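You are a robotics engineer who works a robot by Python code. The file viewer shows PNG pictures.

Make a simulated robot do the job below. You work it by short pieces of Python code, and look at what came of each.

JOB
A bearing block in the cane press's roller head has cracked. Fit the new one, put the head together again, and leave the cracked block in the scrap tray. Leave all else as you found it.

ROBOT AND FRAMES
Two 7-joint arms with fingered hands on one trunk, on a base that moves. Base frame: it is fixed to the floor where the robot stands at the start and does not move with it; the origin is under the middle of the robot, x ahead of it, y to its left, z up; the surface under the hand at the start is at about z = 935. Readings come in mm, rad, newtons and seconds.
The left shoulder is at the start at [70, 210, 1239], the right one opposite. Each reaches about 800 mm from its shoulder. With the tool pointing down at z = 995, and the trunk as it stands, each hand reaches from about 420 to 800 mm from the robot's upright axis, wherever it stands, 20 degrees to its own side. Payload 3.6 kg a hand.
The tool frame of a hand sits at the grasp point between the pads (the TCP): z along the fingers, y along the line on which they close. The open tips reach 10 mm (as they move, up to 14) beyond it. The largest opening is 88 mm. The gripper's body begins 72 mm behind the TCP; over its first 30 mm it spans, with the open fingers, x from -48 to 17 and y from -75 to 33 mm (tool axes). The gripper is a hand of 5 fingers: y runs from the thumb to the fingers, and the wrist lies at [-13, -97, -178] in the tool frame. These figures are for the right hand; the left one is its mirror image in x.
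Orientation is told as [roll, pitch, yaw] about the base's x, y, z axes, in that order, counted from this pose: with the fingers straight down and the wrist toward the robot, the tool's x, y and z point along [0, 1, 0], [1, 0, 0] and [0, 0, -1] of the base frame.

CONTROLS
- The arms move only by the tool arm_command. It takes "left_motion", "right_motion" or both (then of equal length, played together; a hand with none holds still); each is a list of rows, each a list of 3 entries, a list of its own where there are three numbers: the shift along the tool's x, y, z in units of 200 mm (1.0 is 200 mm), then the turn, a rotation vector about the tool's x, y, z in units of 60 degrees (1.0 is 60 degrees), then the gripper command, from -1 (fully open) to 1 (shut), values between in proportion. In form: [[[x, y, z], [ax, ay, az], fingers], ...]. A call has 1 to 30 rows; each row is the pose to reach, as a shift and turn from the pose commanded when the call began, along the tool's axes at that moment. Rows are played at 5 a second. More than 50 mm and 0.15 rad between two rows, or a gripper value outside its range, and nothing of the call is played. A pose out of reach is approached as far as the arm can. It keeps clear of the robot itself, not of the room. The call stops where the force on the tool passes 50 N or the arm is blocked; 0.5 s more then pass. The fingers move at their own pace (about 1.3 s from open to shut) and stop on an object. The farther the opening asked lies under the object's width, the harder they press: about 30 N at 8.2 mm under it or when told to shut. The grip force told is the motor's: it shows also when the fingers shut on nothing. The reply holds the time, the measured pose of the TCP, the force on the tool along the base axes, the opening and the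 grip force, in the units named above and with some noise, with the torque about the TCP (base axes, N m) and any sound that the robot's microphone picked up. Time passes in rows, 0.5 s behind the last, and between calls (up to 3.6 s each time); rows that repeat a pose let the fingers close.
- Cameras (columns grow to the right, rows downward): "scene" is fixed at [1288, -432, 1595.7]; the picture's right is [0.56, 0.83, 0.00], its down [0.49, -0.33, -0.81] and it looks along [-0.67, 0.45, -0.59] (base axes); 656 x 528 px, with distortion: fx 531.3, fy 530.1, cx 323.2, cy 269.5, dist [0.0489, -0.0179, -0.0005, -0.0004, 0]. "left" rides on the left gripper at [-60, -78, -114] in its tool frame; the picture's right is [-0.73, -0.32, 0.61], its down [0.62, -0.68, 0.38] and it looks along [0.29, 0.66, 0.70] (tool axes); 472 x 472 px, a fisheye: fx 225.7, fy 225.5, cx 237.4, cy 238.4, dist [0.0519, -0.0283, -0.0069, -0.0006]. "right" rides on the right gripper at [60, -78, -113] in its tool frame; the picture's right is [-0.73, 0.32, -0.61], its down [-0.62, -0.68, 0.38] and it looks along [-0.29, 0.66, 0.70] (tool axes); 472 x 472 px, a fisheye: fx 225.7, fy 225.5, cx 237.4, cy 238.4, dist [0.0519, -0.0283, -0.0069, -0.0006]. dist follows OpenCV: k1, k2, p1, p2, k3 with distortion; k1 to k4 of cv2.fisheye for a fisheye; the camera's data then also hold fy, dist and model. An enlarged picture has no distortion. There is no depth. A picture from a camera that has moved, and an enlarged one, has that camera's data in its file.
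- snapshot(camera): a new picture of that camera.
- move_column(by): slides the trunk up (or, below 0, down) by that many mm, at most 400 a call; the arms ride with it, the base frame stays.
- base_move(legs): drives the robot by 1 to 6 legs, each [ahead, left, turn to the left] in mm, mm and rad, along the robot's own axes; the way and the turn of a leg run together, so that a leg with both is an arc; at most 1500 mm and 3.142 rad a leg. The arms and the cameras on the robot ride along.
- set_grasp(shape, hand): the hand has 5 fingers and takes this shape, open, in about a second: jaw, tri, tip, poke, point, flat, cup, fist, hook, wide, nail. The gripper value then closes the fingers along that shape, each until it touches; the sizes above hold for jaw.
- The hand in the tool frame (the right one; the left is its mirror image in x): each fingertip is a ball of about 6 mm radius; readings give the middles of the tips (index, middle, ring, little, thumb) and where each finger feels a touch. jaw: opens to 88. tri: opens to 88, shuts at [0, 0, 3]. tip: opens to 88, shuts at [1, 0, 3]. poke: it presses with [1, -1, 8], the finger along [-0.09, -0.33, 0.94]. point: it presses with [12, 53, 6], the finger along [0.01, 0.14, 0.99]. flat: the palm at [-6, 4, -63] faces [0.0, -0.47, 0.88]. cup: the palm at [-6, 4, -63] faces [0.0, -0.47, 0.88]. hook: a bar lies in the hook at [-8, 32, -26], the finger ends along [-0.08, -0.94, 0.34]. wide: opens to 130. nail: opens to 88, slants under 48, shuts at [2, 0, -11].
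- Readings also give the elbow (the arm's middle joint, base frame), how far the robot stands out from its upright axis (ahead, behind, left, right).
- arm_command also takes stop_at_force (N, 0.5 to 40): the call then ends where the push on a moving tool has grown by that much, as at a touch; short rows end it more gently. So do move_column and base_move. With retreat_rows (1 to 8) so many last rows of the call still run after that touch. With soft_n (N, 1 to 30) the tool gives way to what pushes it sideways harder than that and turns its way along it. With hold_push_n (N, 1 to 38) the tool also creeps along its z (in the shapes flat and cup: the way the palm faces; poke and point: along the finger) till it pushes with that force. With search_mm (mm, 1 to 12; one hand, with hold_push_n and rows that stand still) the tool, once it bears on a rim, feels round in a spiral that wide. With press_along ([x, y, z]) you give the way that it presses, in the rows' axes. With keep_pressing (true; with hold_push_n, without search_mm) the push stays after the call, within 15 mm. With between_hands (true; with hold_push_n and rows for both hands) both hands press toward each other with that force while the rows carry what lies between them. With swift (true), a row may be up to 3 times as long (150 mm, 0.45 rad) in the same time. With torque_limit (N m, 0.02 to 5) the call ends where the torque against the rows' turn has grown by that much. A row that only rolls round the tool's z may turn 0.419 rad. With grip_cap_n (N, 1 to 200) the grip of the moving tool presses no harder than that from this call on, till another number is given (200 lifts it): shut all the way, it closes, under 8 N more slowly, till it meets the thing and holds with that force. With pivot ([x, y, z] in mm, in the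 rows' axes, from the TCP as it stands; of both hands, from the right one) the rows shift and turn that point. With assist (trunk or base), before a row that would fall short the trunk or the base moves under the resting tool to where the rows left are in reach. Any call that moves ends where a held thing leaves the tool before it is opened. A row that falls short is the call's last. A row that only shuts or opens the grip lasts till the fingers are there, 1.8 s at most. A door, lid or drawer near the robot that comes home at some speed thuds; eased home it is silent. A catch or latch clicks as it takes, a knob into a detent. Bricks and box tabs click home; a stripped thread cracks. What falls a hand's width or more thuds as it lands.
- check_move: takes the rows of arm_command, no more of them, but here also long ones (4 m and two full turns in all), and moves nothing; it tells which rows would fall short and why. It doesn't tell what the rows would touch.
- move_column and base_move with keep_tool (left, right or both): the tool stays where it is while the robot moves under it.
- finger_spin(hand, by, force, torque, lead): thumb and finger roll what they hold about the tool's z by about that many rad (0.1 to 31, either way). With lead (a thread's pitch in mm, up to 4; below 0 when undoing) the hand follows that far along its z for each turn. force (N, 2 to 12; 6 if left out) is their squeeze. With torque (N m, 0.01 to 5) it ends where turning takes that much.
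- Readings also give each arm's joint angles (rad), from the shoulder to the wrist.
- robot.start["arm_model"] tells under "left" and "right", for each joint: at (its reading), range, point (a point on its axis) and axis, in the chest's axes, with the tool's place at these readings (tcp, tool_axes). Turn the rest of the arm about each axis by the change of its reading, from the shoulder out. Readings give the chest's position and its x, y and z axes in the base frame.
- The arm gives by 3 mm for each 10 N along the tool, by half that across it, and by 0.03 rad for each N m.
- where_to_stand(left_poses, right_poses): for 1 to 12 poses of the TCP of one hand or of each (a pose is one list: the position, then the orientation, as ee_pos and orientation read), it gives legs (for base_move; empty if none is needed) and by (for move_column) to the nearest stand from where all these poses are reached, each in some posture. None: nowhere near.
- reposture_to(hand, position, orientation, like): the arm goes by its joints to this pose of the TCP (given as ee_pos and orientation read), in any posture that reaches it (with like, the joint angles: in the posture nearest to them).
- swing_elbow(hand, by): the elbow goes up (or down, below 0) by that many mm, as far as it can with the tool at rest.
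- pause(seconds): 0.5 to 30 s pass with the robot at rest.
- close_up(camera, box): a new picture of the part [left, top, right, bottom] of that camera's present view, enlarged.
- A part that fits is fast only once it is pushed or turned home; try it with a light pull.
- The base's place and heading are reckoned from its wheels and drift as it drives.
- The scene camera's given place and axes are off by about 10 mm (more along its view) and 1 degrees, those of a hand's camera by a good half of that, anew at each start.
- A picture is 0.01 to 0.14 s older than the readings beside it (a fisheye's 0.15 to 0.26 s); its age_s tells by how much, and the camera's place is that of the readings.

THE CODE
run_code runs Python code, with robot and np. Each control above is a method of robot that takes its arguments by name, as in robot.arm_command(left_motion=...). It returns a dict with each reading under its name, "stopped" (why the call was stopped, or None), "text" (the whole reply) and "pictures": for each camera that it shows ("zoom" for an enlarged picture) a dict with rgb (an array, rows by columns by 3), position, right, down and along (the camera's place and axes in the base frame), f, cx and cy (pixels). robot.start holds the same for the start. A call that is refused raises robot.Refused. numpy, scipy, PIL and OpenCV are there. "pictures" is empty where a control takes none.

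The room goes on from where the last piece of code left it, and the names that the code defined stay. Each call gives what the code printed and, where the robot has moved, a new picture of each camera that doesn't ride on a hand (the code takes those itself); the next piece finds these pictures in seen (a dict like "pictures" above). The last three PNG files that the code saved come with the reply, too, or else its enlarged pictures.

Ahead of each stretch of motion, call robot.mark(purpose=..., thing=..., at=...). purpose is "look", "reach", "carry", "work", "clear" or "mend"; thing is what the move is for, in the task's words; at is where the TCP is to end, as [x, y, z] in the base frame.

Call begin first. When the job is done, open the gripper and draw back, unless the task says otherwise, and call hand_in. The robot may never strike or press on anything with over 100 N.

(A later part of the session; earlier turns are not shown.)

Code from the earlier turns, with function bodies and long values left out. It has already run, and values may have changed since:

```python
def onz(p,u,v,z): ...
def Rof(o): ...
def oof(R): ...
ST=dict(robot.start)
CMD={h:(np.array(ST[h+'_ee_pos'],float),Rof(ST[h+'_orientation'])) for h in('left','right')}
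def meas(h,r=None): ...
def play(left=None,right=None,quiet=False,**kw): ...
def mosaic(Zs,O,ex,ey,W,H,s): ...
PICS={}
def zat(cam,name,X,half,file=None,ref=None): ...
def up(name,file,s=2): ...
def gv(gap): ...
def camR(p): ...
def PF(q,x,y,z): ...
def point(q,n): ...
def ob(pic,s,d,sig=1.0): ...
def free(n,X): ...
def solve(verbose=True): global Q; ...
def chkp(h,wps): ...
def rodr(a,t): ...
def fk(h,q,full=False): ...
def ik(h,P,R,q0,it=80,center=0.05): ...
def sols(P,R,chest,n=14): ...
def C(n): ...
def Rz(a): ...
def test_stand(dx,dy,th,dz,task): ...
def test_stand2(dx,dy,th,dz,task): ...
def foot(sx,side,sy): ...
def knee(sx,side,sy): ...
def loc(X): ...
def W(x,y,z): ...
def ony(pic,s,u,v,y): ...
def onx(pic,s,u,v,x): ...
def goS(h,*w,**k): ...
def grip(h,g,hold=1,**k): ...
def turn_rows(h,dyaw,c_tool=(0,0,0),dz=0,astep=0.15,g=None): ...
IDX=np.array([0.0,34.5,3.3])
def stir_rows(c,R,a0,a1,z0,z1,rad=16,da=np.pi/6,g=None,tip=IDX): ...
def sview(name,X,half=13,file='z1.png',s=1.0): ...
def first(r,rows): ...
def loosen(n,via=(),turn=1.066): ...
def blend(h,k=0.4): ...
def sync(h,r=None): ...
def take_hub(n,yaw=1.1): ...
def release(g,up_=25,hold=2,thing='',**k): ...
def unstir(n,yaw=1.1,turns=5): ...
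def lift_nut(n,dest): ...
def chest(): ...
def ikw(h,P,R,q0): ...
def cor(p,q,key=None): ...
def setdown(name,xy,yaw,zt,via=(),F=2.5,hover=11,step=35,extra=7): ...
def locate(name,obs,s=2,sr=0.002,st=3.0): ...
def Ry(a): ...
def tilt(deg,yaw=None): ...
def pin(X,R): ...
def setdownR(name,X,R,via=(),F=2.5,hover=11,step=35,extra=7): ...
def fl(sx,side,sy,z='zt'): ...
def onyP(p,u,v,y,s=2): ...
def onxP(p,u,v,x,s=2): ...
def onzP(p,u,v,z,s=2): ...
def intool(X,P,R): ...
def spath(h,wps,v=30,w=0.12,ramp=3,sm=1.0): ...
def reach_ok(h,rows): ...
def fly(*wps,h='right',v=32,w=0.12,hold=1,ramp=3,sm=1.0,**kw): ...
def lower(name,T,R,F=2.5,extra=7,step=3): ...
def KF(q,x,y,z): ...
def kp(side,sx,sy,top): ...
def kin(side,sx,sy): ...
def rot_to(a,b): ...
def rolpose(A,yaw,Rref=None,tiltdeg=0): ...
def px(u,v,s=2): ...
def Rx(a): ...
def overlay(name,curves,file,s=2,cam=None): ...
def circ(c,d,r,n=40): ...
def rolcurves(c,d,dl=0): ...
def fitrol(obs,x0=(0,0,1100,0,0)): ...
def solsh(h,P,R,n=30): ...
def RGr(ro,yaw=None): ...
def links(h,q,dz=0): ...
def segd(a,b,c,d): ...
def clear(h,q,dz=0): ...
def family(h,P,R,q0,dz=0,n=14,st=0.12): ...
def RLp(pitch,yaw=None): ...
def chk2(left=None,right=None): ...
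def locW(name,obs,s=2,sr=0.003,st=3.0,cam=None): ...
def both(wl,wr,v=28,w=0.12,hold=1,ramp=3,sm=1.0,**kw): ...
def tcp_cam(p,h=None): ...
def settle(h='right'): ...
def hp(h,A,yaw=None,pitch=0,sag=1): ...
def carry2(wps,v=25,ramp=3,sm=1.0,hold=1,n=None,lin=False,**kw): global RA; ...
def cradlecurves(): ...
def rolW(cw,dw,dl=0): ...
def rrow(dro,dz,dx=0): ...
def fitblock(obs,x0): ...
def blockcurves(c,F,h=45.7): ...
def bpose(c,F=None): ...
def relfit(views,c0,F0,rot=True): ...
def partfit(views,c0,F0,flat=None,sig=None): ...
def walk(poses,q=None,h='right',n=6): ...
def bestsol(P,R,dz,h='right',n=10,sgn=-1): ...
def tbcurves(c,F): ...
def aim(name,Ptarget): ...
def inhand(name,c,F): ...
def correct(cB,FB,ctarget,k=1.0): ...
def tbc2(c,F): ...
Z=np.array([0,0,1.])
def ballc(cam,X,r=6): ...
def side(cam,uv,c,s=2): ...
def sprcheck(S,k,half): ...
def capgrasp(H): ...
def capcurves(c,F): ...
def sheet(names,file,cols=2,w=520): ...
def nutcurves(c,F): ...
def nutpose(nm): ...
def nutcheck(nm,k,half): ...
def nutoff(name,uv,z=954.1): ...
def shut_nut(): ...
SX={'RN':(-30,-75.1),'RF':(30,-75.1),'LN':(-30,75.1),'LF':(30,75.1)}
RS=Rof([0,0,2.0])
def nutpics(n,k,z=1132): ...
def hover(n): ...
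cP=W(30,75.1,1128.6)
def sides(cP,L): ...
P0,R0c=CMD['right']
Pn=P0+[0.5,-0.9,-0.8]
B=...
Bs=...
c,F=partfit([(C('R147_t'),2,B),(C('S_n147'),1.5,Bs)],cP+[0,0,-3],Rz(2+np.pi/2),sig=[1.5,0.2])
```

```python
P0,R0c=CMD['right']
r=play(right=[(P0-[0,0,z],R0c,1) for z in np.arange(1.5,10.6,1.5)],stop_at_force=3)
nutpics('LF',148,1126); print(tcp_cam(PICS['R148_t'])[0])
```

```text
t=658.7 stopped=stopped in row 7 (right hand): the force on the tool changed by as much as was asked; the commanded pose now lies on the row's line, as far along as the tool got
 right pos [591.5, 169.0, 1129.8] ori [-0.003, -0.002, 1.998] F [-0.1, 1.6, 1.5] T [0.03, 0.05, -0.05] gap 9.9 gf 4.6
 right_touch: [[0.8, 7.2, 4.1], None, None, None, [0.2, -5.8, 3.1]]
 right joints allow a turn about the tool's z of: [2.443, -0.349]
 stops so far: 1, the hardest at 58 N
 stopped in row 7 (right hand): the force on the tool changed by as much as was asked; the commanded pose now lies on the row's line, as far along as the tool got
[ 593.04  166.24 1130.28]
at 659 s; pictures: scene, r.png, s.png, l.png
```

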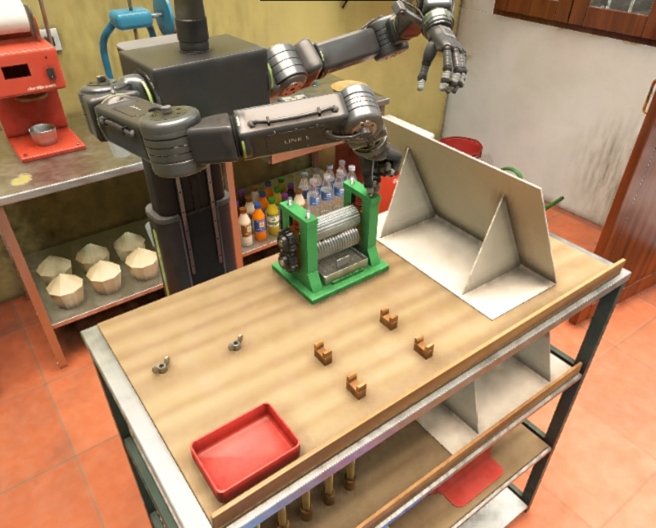

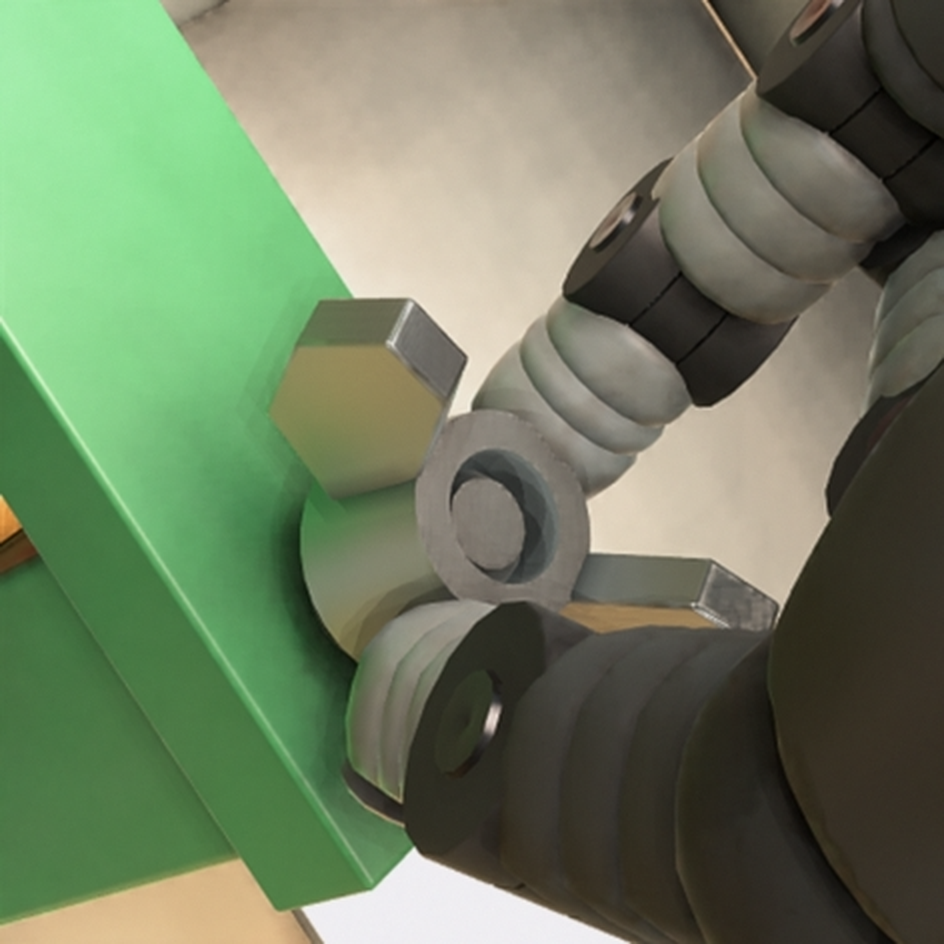

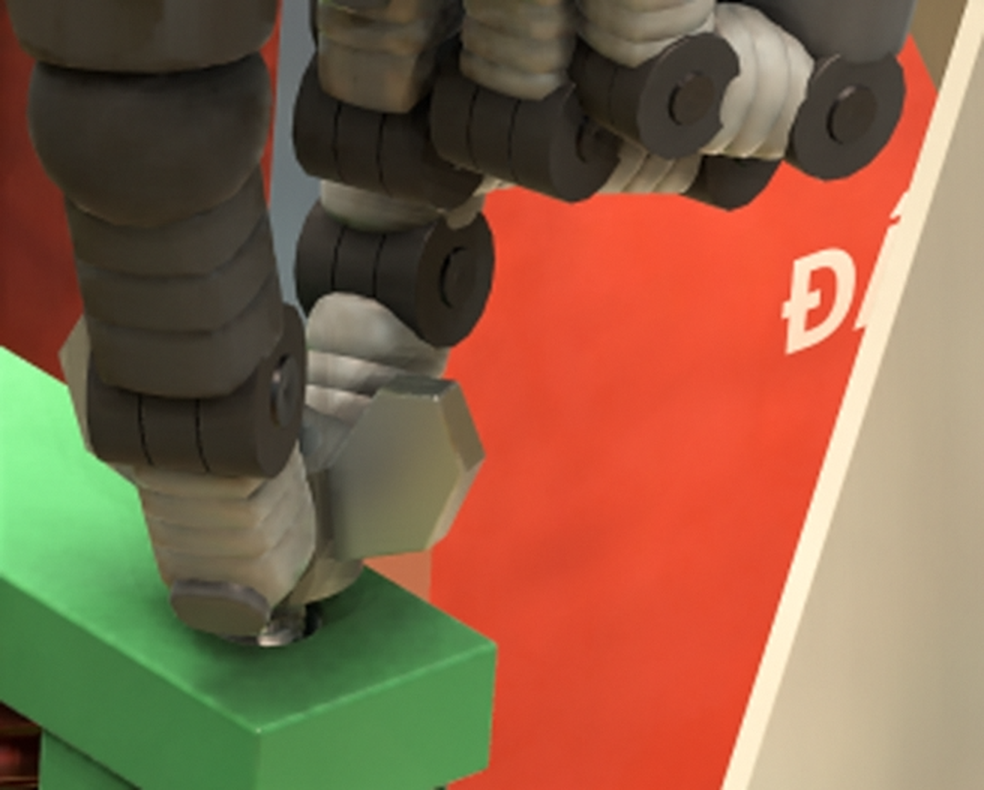

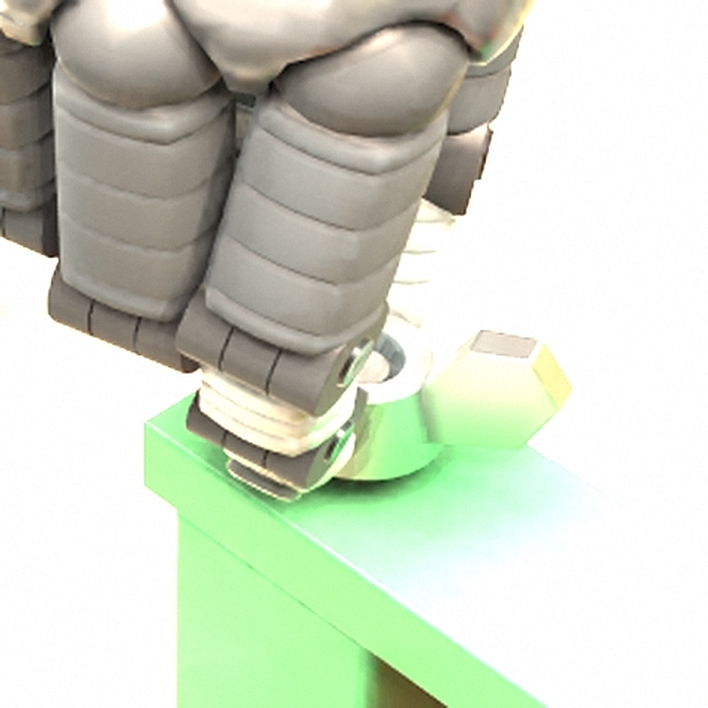

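```python
def u2(a): return np.array([np.cos(a),np.sin(a),0.])
def stud(n): return W(*SX[n],0)
def start_and_stir(n,turns,yaw=1.1,z0=1129.5,dz=1.25):
    s=stud(n); P0,R0c=CMD['right']
    # book the hand as centred on the stud, which the seated nut shows it to be
    CMD['right']=(np.r_[(s-R0c@np.array([0.8,0.5,0]))[:2],P0[2]],R0c)
    R=Rof([0,0,yaw]); y0=oof(R0c)[2]
    robot.mark(purpose='work',thing='wing nut',at=(np.r_[s[:2],1125]).tolist())
    rows=turn_rows('right',yaw-y0,(0.8,0.5,0),dz=-0.8,astep=0.14); P=rows[-1][0]
    r=play(right=rows,grip_cap_n=4.5); print(r['right_fingertips'])
    T0=np.r_[(s+15.3*u2(yaw))[:2],z0]-R@IDX
    P1=np.r_[P[:2],T0[2]]
    rows=[(P,R,gv(24)),(P1,R,gv(40)),(P1+0.3*(T0-P1),R,gv(56)),(P1+0.65*(T0-P1),R,gv(56)),(T0,R,gv(56))]
    a1=yaw-1.05-turns*2*np.pi
    rows+=stir_rows(s,R,yaw,a1,z0,z0-dz*turns*0.8,rad=15.3,da=0.58,g=gv(56))
    assert 'every row' in first(None,rows)
    r=play(right=rows); print(len(rows),r['right_fingertips'])
    return a1,z0-dz*turns*0.8
aS,zS=start_and_stir('LF',3)
nutpics('LF',149,1124)
```

```text
t=660.7 stopped=None
 right pos [593.9, 166.5, 1130.4] ori [-0.001, 0.003, 1.1] F [2.1, -0.1, 1.1] T [0.02, -0.02, 0.08] gap 9.4 gf 4.3
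 right_touch: [[-0.4, 6.8, 3.2], None, None, None, [-0.7, -7.2, 3.1]]
 right joints allow a turn about the tool's z of: [1.571, -1.222]
 stops so far: 1, the hardest at 58 N
[[1.1, 10.1, 3.1], [-7.3, -2.1, -46.9], [-20.8, -5.4, -53.6], [-30.2, -4.8, -58.2], [-1.6, -10.8, 2.3]]
t=670.0 stopped=None
 right pos [592.1, 138.3, 1129.8] ori [0.001, 0.002, 1.102] F [-0.4, 2.1, -1.6] T [-0.03, 0.0, 0.01] gap 58.5 gf 0.1
 right_touch: [[0.2, 34.7, 1.4], None, None, None, None]
 right joints allow a turn about the tool's z of: [1.745, -1.222]
 stops so far: 1, the hardest at 58 N
40 [[-1.3, 39.1, 2.6], [-6.6, -3.1, -39.9], [-20.8, -6.6, -47.1], [-29.9, -6.8, -51.8], [0.5, -35.0, 1.5]]
at 671 s; pictures: scene, r.png, s.png, l.png
```

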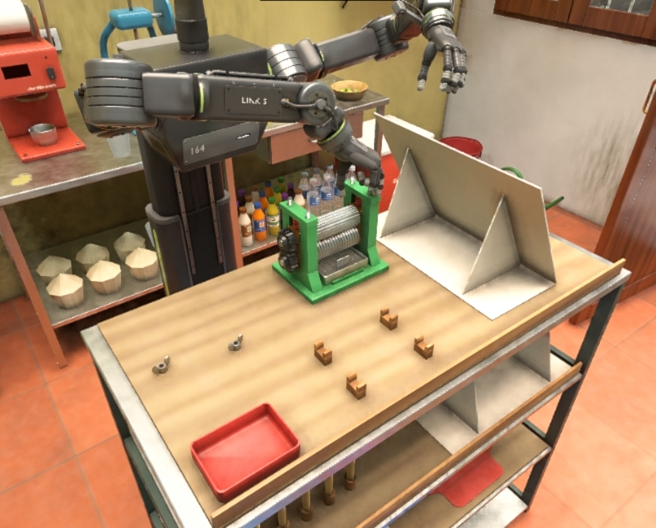

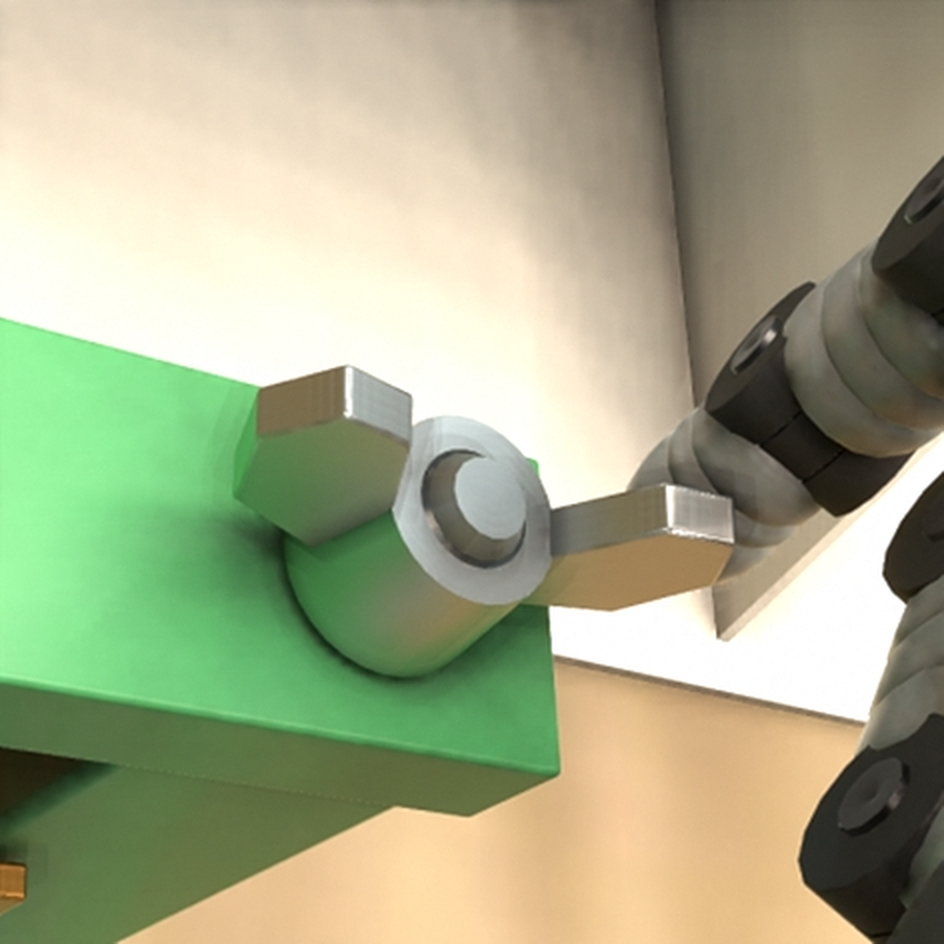

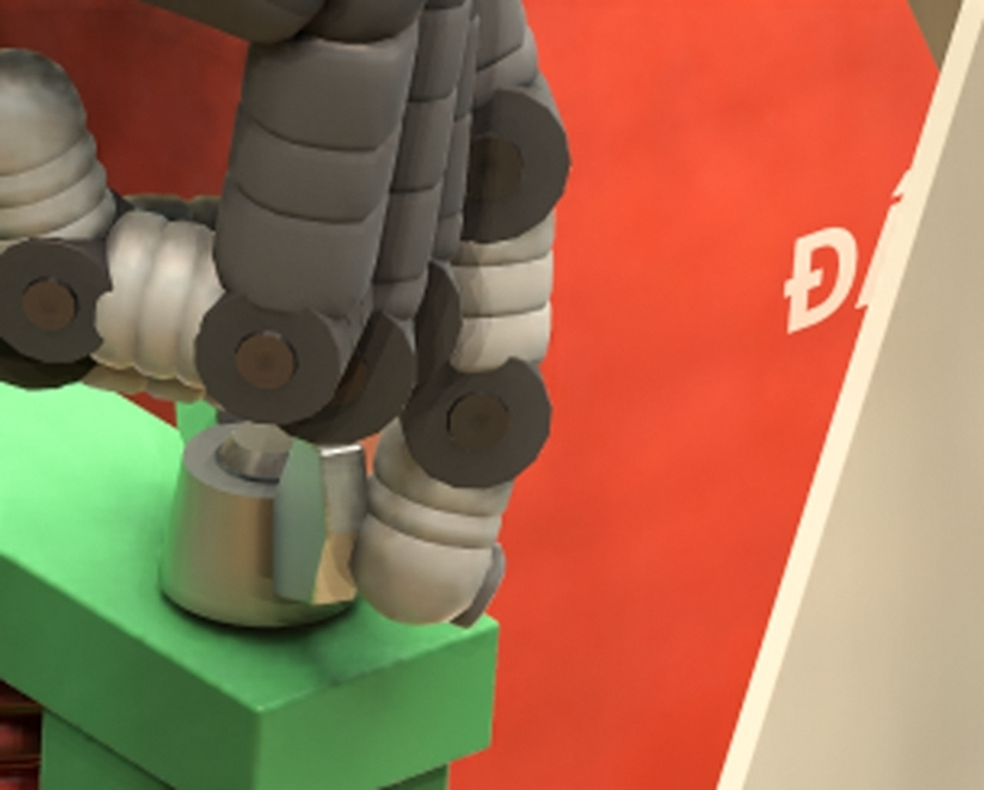

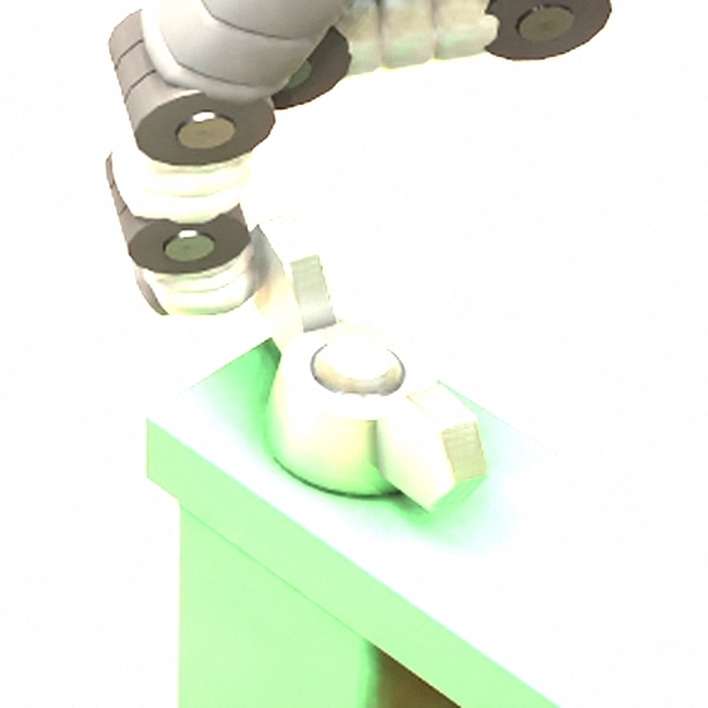

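```python
sides(cP,[('R149_t',2,[('hubtop',(473,509)),('studtop',(490,495))]),('S_n149',1.5,[('hubtop',(252,459)),('studtop',(257,437))])])
zat('scene','S_h1',W(30,75.1,1120),9); 
p0=PICS['S_capL']; 
cv=[circ(W(30,75.1,z),Z,r_) for z,r_ in((1113.2,8.4),(1124.3,6.9))]
overlay('S_h1',cv,'s.png',1.5); overlay('S_capL',cv+[circ(W(-30,75.1,z),Z,r_) for z,r_ in((1113.2,8.4),(1124.3,6.9))],'l.png',2)
```

```text
R149_t hubtop -0.47 [ 0.62 -0.78] 1125.2
R149_t studtop -0.67 [ 0.62 -0.78] 1127.3
S_n149 hubtop -1.51 [0.64 0.77] 1126.3
S_n149 studtop -1.22 [0.64 0.77] 1128.3
at 671 s; pictures: s.png, l.png
```

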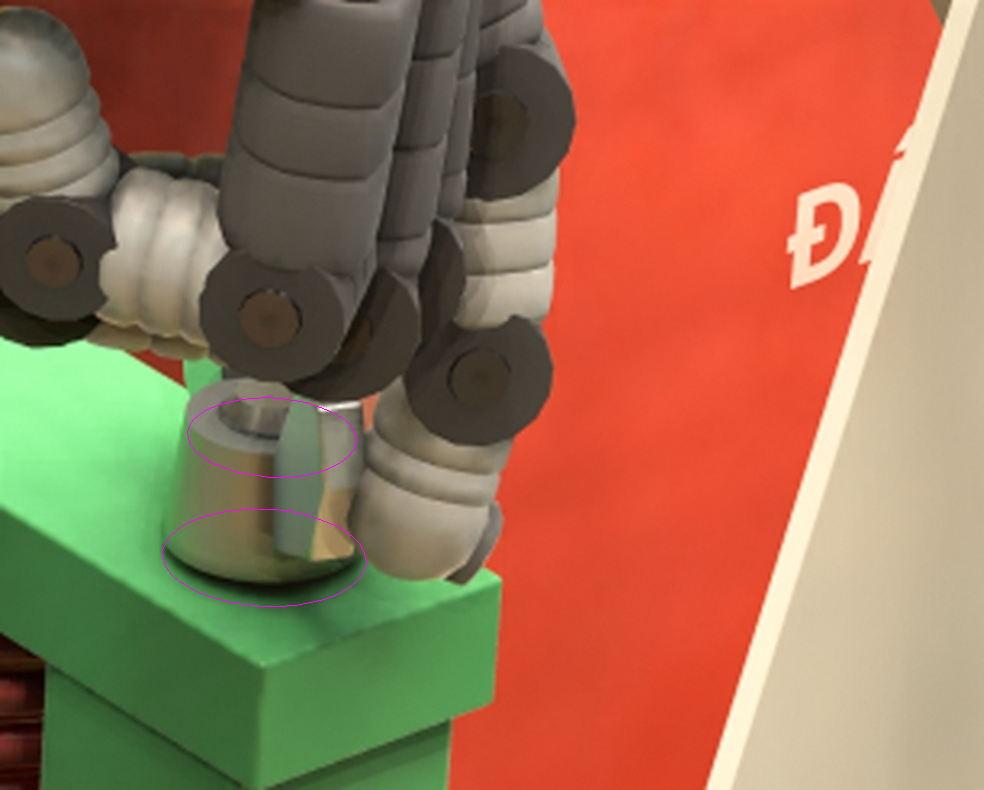

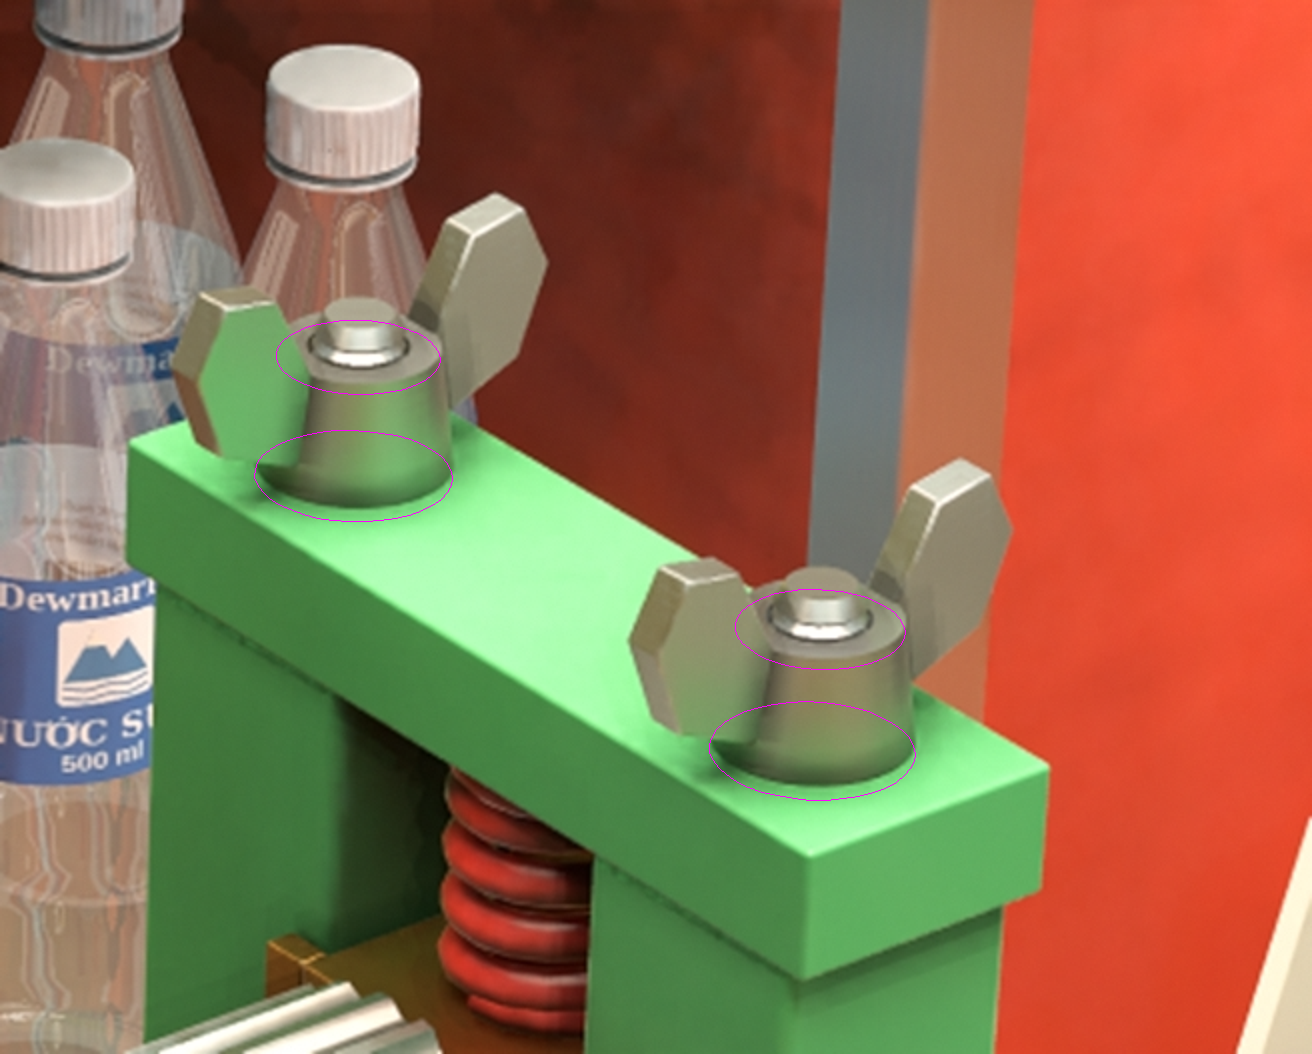

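```python
R11=Rof([0,0,1.1]); s=stud('LF')
rows=stir_rows(s,R11,aS,aS-5.2,zS,zS-0.8,rad=15.3,da=0.33,g=gv(56))
r=play(right=rows,stop_at_force=4.5); print(r['right_fingertips'])
nutpics('LF',150,1122)
T=meas('right')[0]+R11@np.array(r['right_fingertips'][0])-s; print('tip',T,np.arctan2(T[1],T[0]),np.hypot(*T[:2]))
```

```text
t=674.5 stopped=None
 right pos [582.2, 149.8, 1130.5] ori [-0.001, 0.003, 1.104] F [-2.4, 1.5, -0.3] T [0.03, -0.01, 0.06] gap 59.3 gf 0.0
 right_touch: [[-5.2, 34.8, 2.2], None, None, None, None]
 right joints allow a turn about the tool's z of: [1.745, -1.222]
 stops so far: 1, the hardest at 58 N
[[0.0, 36.8, 3.0], [-6.6, -3.1, -39.9], [-20.8, -6.6, -47.1], [-29.9, -6.8, -51.8], [0.5, -35.0, 1.5]]
tip [   8.38   15.07 1127.5 ] 1.063357879811506 17.238740769849514
at 675 s; pictures: scene, r.png, s.png, l.png
```

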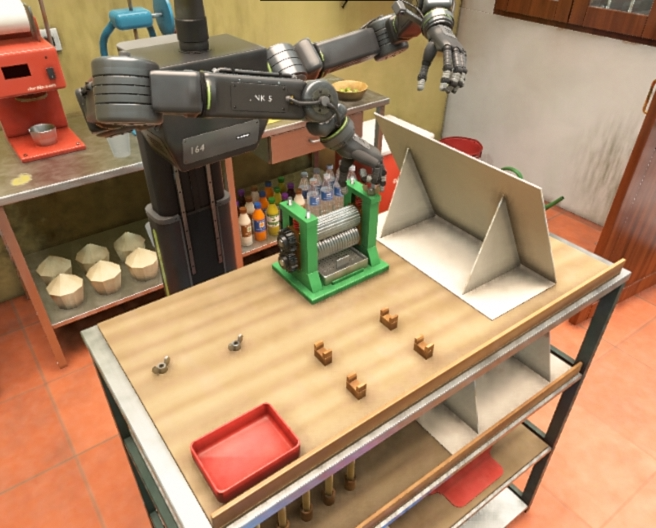

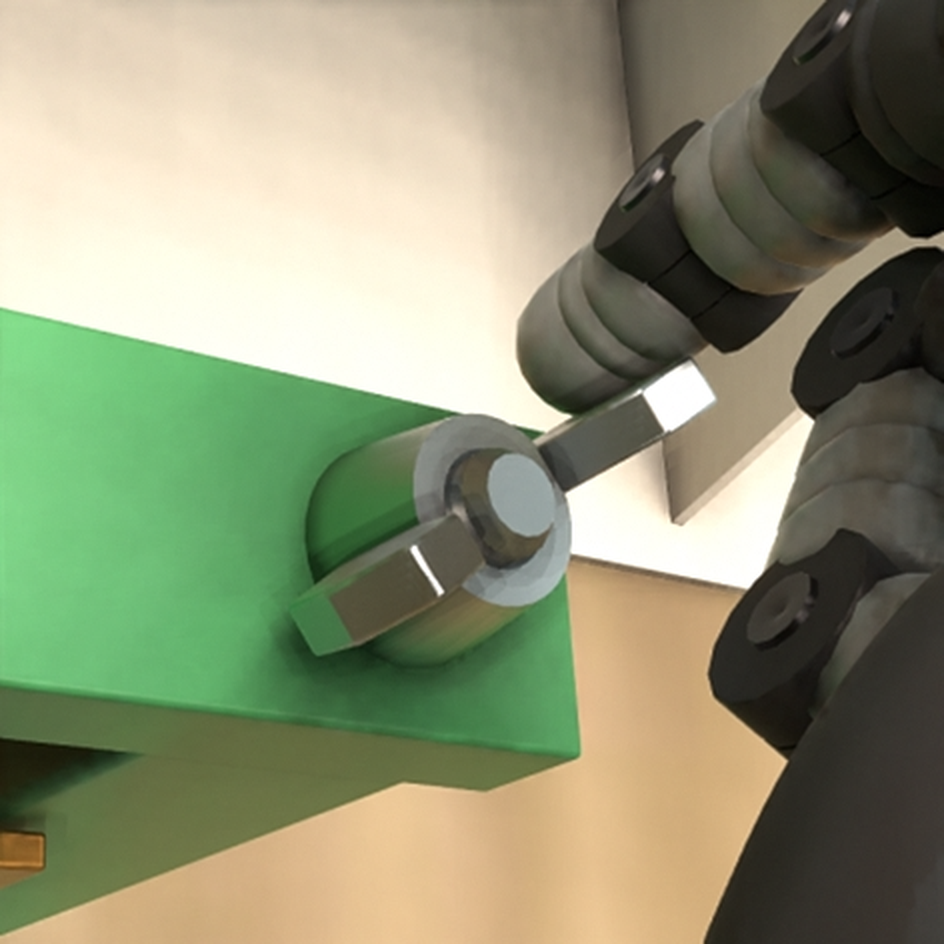

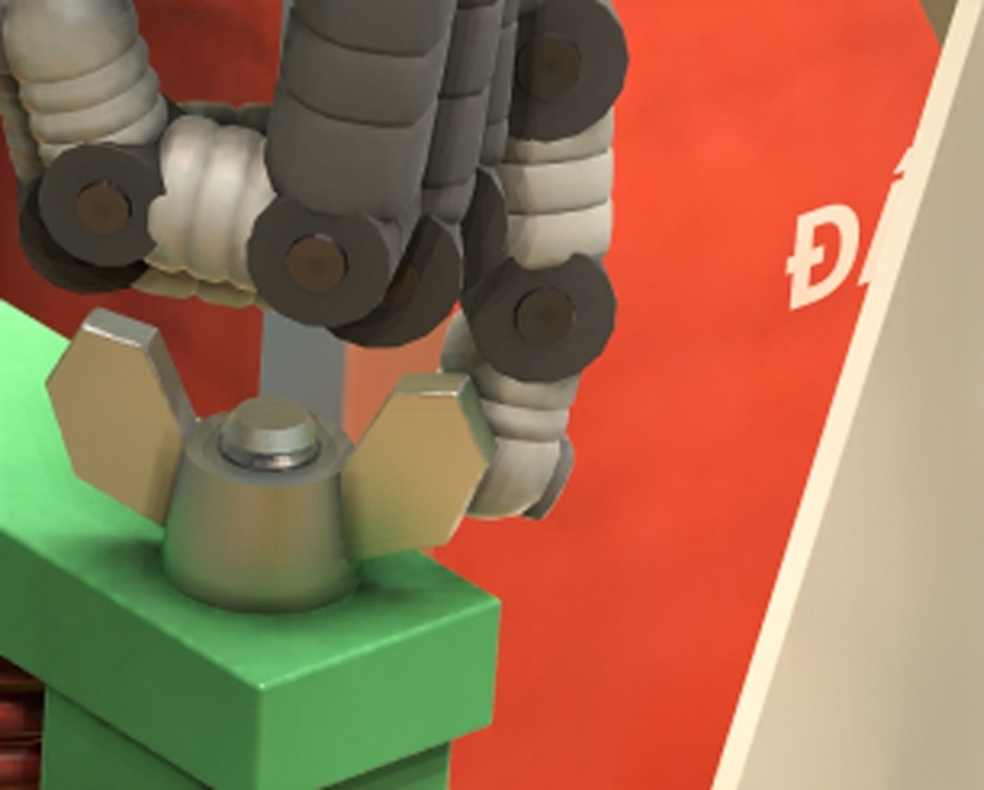

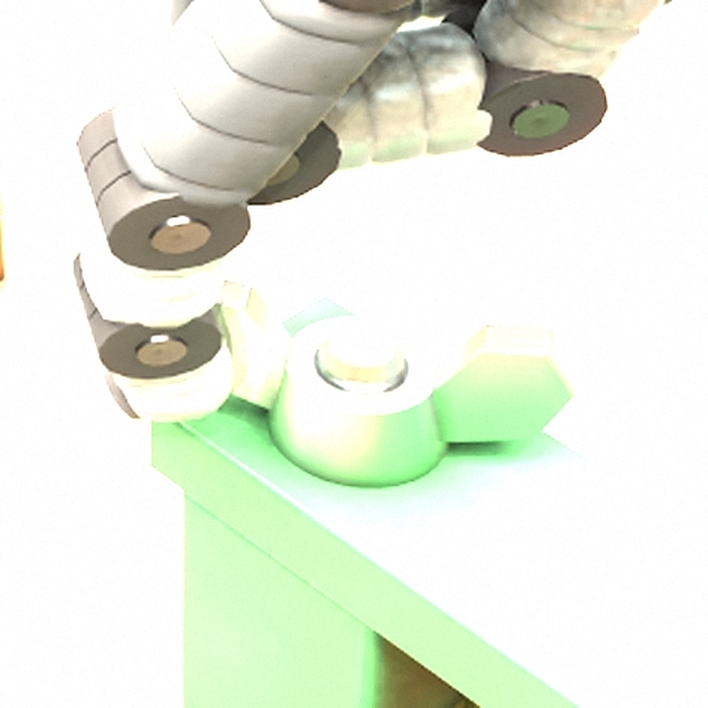

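```python
def hub_tight(n,yaw1=-0.45,zt=1126.0,G=12,lim=0.22):
    s=stud(n); P0,R0c=CMD['right']; y0=oof(R0c)[2]
    T=np.r_[(s-R0c@np.array([0.5,0,0]))[:2],zt]
    robot.mark(purpose='work',thing='wing nut',at=T.tolist())
    r=play(right=[(P0+(T-P0)*f,R0c,gv(g_)) for f,g_ in((0.3,46),(0.65,33),(1,20))]+[(T,R0c,1)]*2,grip_cap_n=G); print(r['right_fingertips'])
    r=play(right=turn_rows('right',yaw1-y0,(0.5,0,0),dz=-0.2,astep=0.09),torque_limit=lim); print(r['right_fingertips']); return r
print(first(None,turn_rows('right',-1.55,(0,18,0))))
r=hub_tight('LF')
nutpics('LF',151,1122)
```

```text
every row is in reach
t=676.8 stopped=None
 right pos [590.5, 167.3, 1129.9] ori [0.001, 0.003, 1.102] F [-2.5, 2.4, 4.1] T [-0.06, 0.06, 0.05] gap 15.9 gf 11.7
 left_mean force: [0.03, -0.07, 0.0]
 right_mean force: [-2.68, 1.53, 1.45]
 right_touch: [[-2.4, 8.2, 3.1], None, None, None, [0.8, -6.4, 6.5]]
 right joints allow a turn about the tool's z of: [1.571, -1.222]
 stops so far: 1, the hardest at 58 N
[[1.3, 10.5, 1.7], [-6.5, -2.6, -48.7], [-20.5, -5.1, -53.7], [-30.7, -5.2, -58.5], [1.3, -6.2, 0.0]]
t=681.0 stopped=None
 right pos [592.7, 167.8, 1130.7] ori [0.003, 0.002, -0.445] F [-0.2, 3.4, 8.2] T [0.06, 0.12, 0.11] gap 5.2 gf 11.9
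 right_touch: [[2.8, 7.5, 4.3], None, None, None, [-6.1, -10.3, 3.5]]
 right joints allow a turn about the tool's z of: [0.0, -2.793]
 stops so far: 1, the hardest at 58 N
[[5.3, 2.5, 1.9], [-6.5, -2.6, -48.7], [-21.1, -4.1, -55.8], [-30.7, -5.2, -58.5], [-7.9, -4.7, -0.3]]
at 681 s; pictures: scene, r.png, s.png, l.png
```

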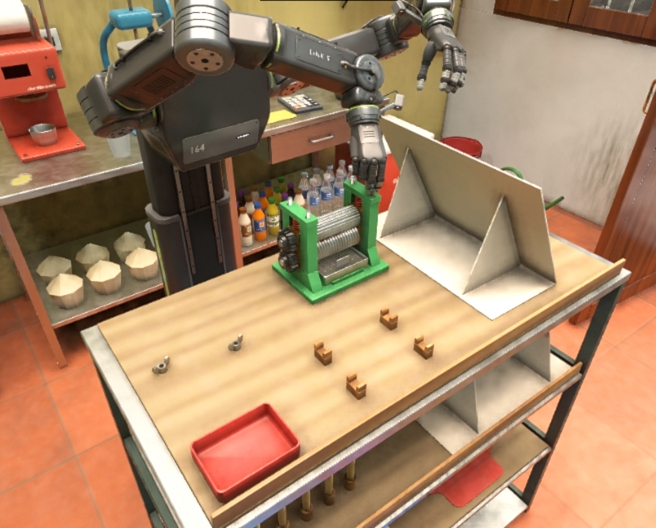

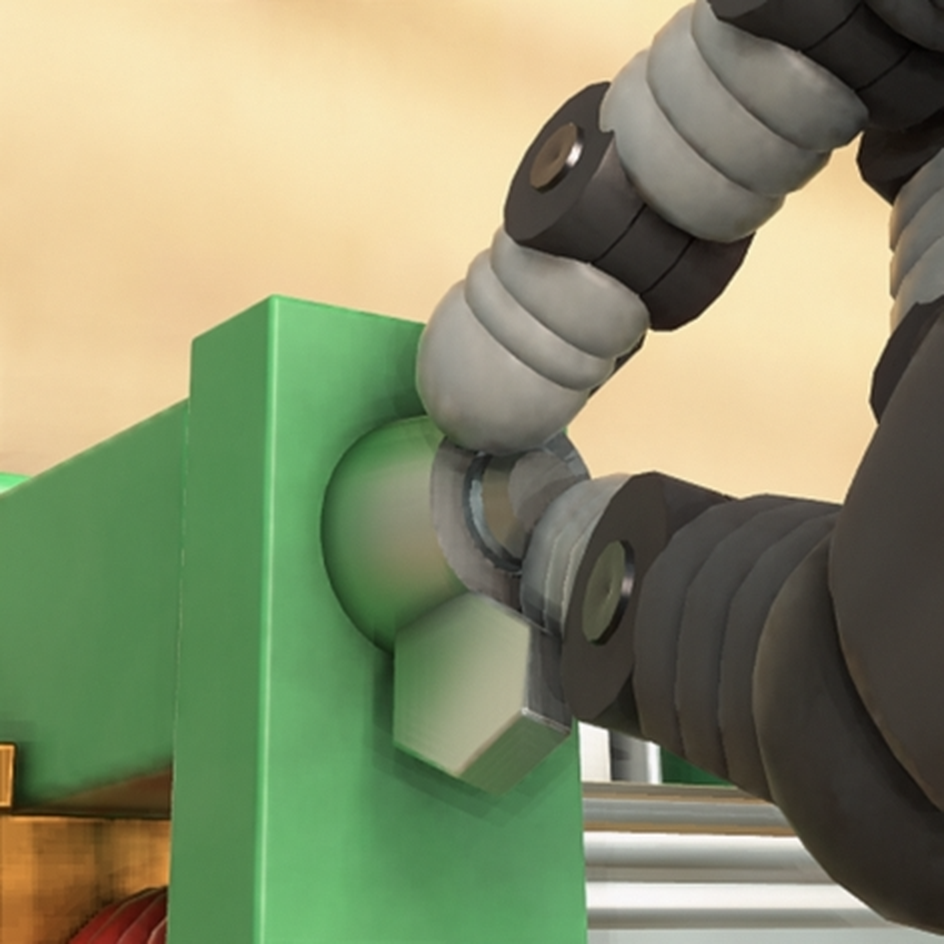

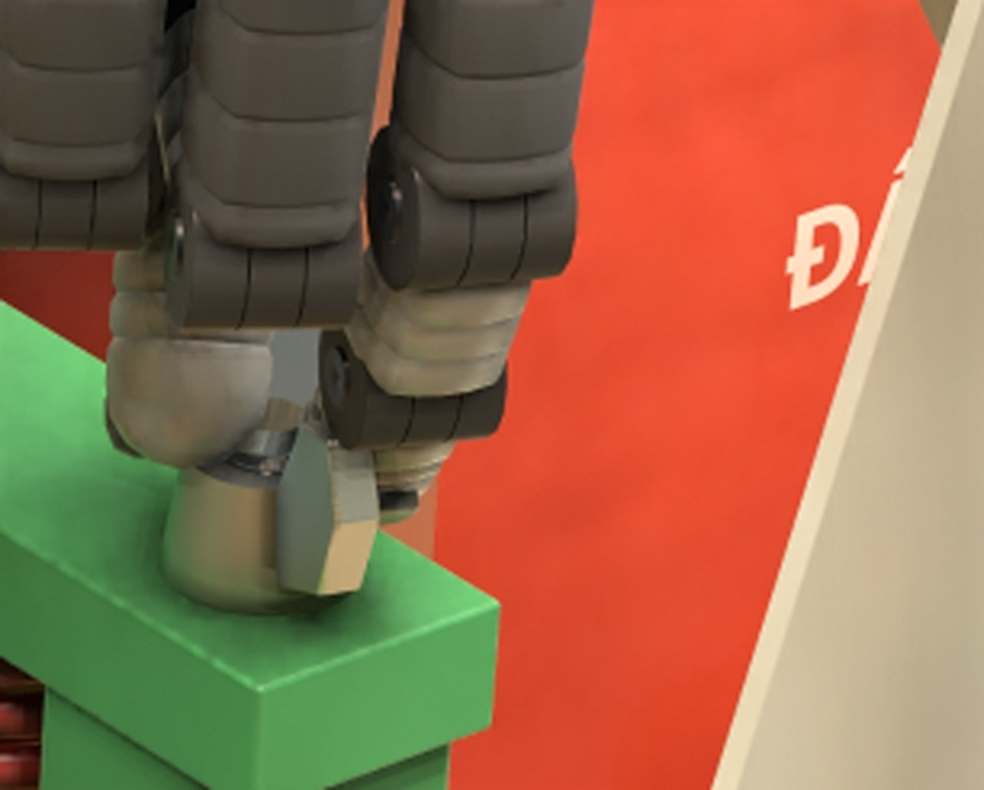

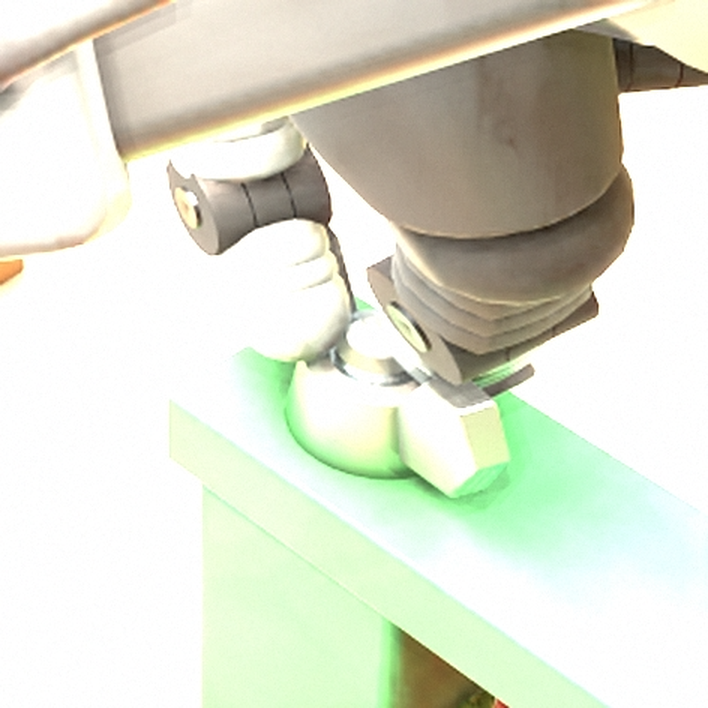

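```python
def wingyaw(name,uv1,uv2,z=1133.4,s=2):
    a_=onz(C(name),*px(*uv1,s),z); b_=onz(C(name),*px(*uv2,s),z); d=a_-b_; return np.arctan2(d[1],d[0])
X=onz(C('S_n151'),*px(352,447,1.5),1133.4)-stud('LF'); print('wing',X,np.arctan2(X[1],X[0]))
X=onz(C('R151_t'),*px(547,718),1133.4)-stud('LF'); print('wing',X,np.arctan2(X[1],X[0]))
```

```text
wing [  15.37   -4.49 1133.4 ] -0.28418188762408003
wing [ -15.17    2.78 1133.4 ] 2.9601399794807475
at 681 s; pictures: none, as the robot has not moved
```

```python
def wingpose(n,aw,z=1130.3):
    R=Rof([0,0,aw+np.pi/2]); return stud(n)+[0,0,z]-R@np.array([14.7,0,0]),R
TW,RW=wingpose('LF',-0.23)
sync('right'); P0,R0c=CMD['right']; P0=np.r_[(stud('LF')-R0c@np.array([0.5,0,0]))[:2],P0[2]]; CMD['right']=(P0,R0c)
robot.mark(purpose='mend',thing='wing nut',at=TW.tolist())
play(right=[(P0+[0,0,1.5],Rz(0.1)@R0c,gv(14)),(P0+[0,0,3],Rz(0.22)@R0c,gv(22)),(P0+[0,0,6],Rz(0.3)@R0c,gv(26))],grip_cap_n=8,quiet=True)
r=fly((P0+[0,0,24],Rz(0.4)@R0c,gv(24)),(TW+[0,0,24],Rz(-0.15)@RW),(TW+[0,0,14],RW,gv(22)),(TW,RW),v=10,w=0.14,hold=1)
nutpics('LF',152,1124); print(r['right_fingertips'])
```

```text
t=684.7 stopped=stopped in row 6 (right hand): the held thing left the tool; the commanded pose is now the measured one
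 right pos [593.9, 165.6, 1147.0] ori [0.001, 0.008, 0.001] F [-0.4, -0.1, 0.0] T [0.01, 0.0, -0.01] gap 23.9 gf 0.0
 right joints allow a turn about the tool's z of: [0.524, -2.269]
 stops so far: 1, the hardest at 58 N
 stopped in row 6 (right hand): the held thing left the tool; the commanded pose is now the measured one
Traceback (most recent call last):
  File "code250", line 8, in <module>
    r=fly((P0+[0,0,24],Rz(0.4)@R0c,gv(24)),(TW+[0,0,24],Rz(-0.15)@RW),(TW+[0,0,14],RW,gv(22)),(TW,RW),v=10,w=0.14,hold=1)
  File "code87", line 24, in fly
    r=play(**{h:rows+rows[-1:]*hold},**kw); assert not r['stopped'],r['stopped']; return r
                                                   ^^^^^^^^^^^^^^^^
AssertionError: stopped in row 6 (right hand): the held thing left the tool; the commanded pose is now the measured one
at 685 s; pictures: scene
```

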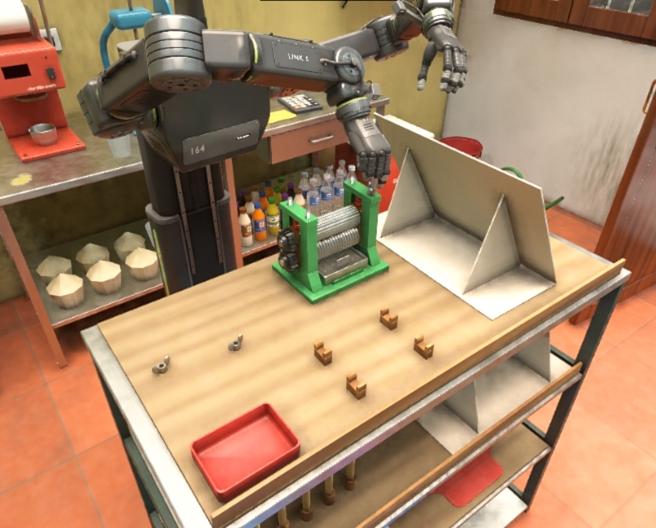

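```python
nutpics('LF',152,1124); print(ST['right_fingertips'])
```

```text
[[0.3, 17.8, 3.4], [-6.7, -3.6, -42.5], [-20.5, -5.8, -47.0], [-31.6, -4.7, -53.9], [-0.7, -18.2, 2.7]]
at 685 s; pictures: r.png, s.png, l.png
```

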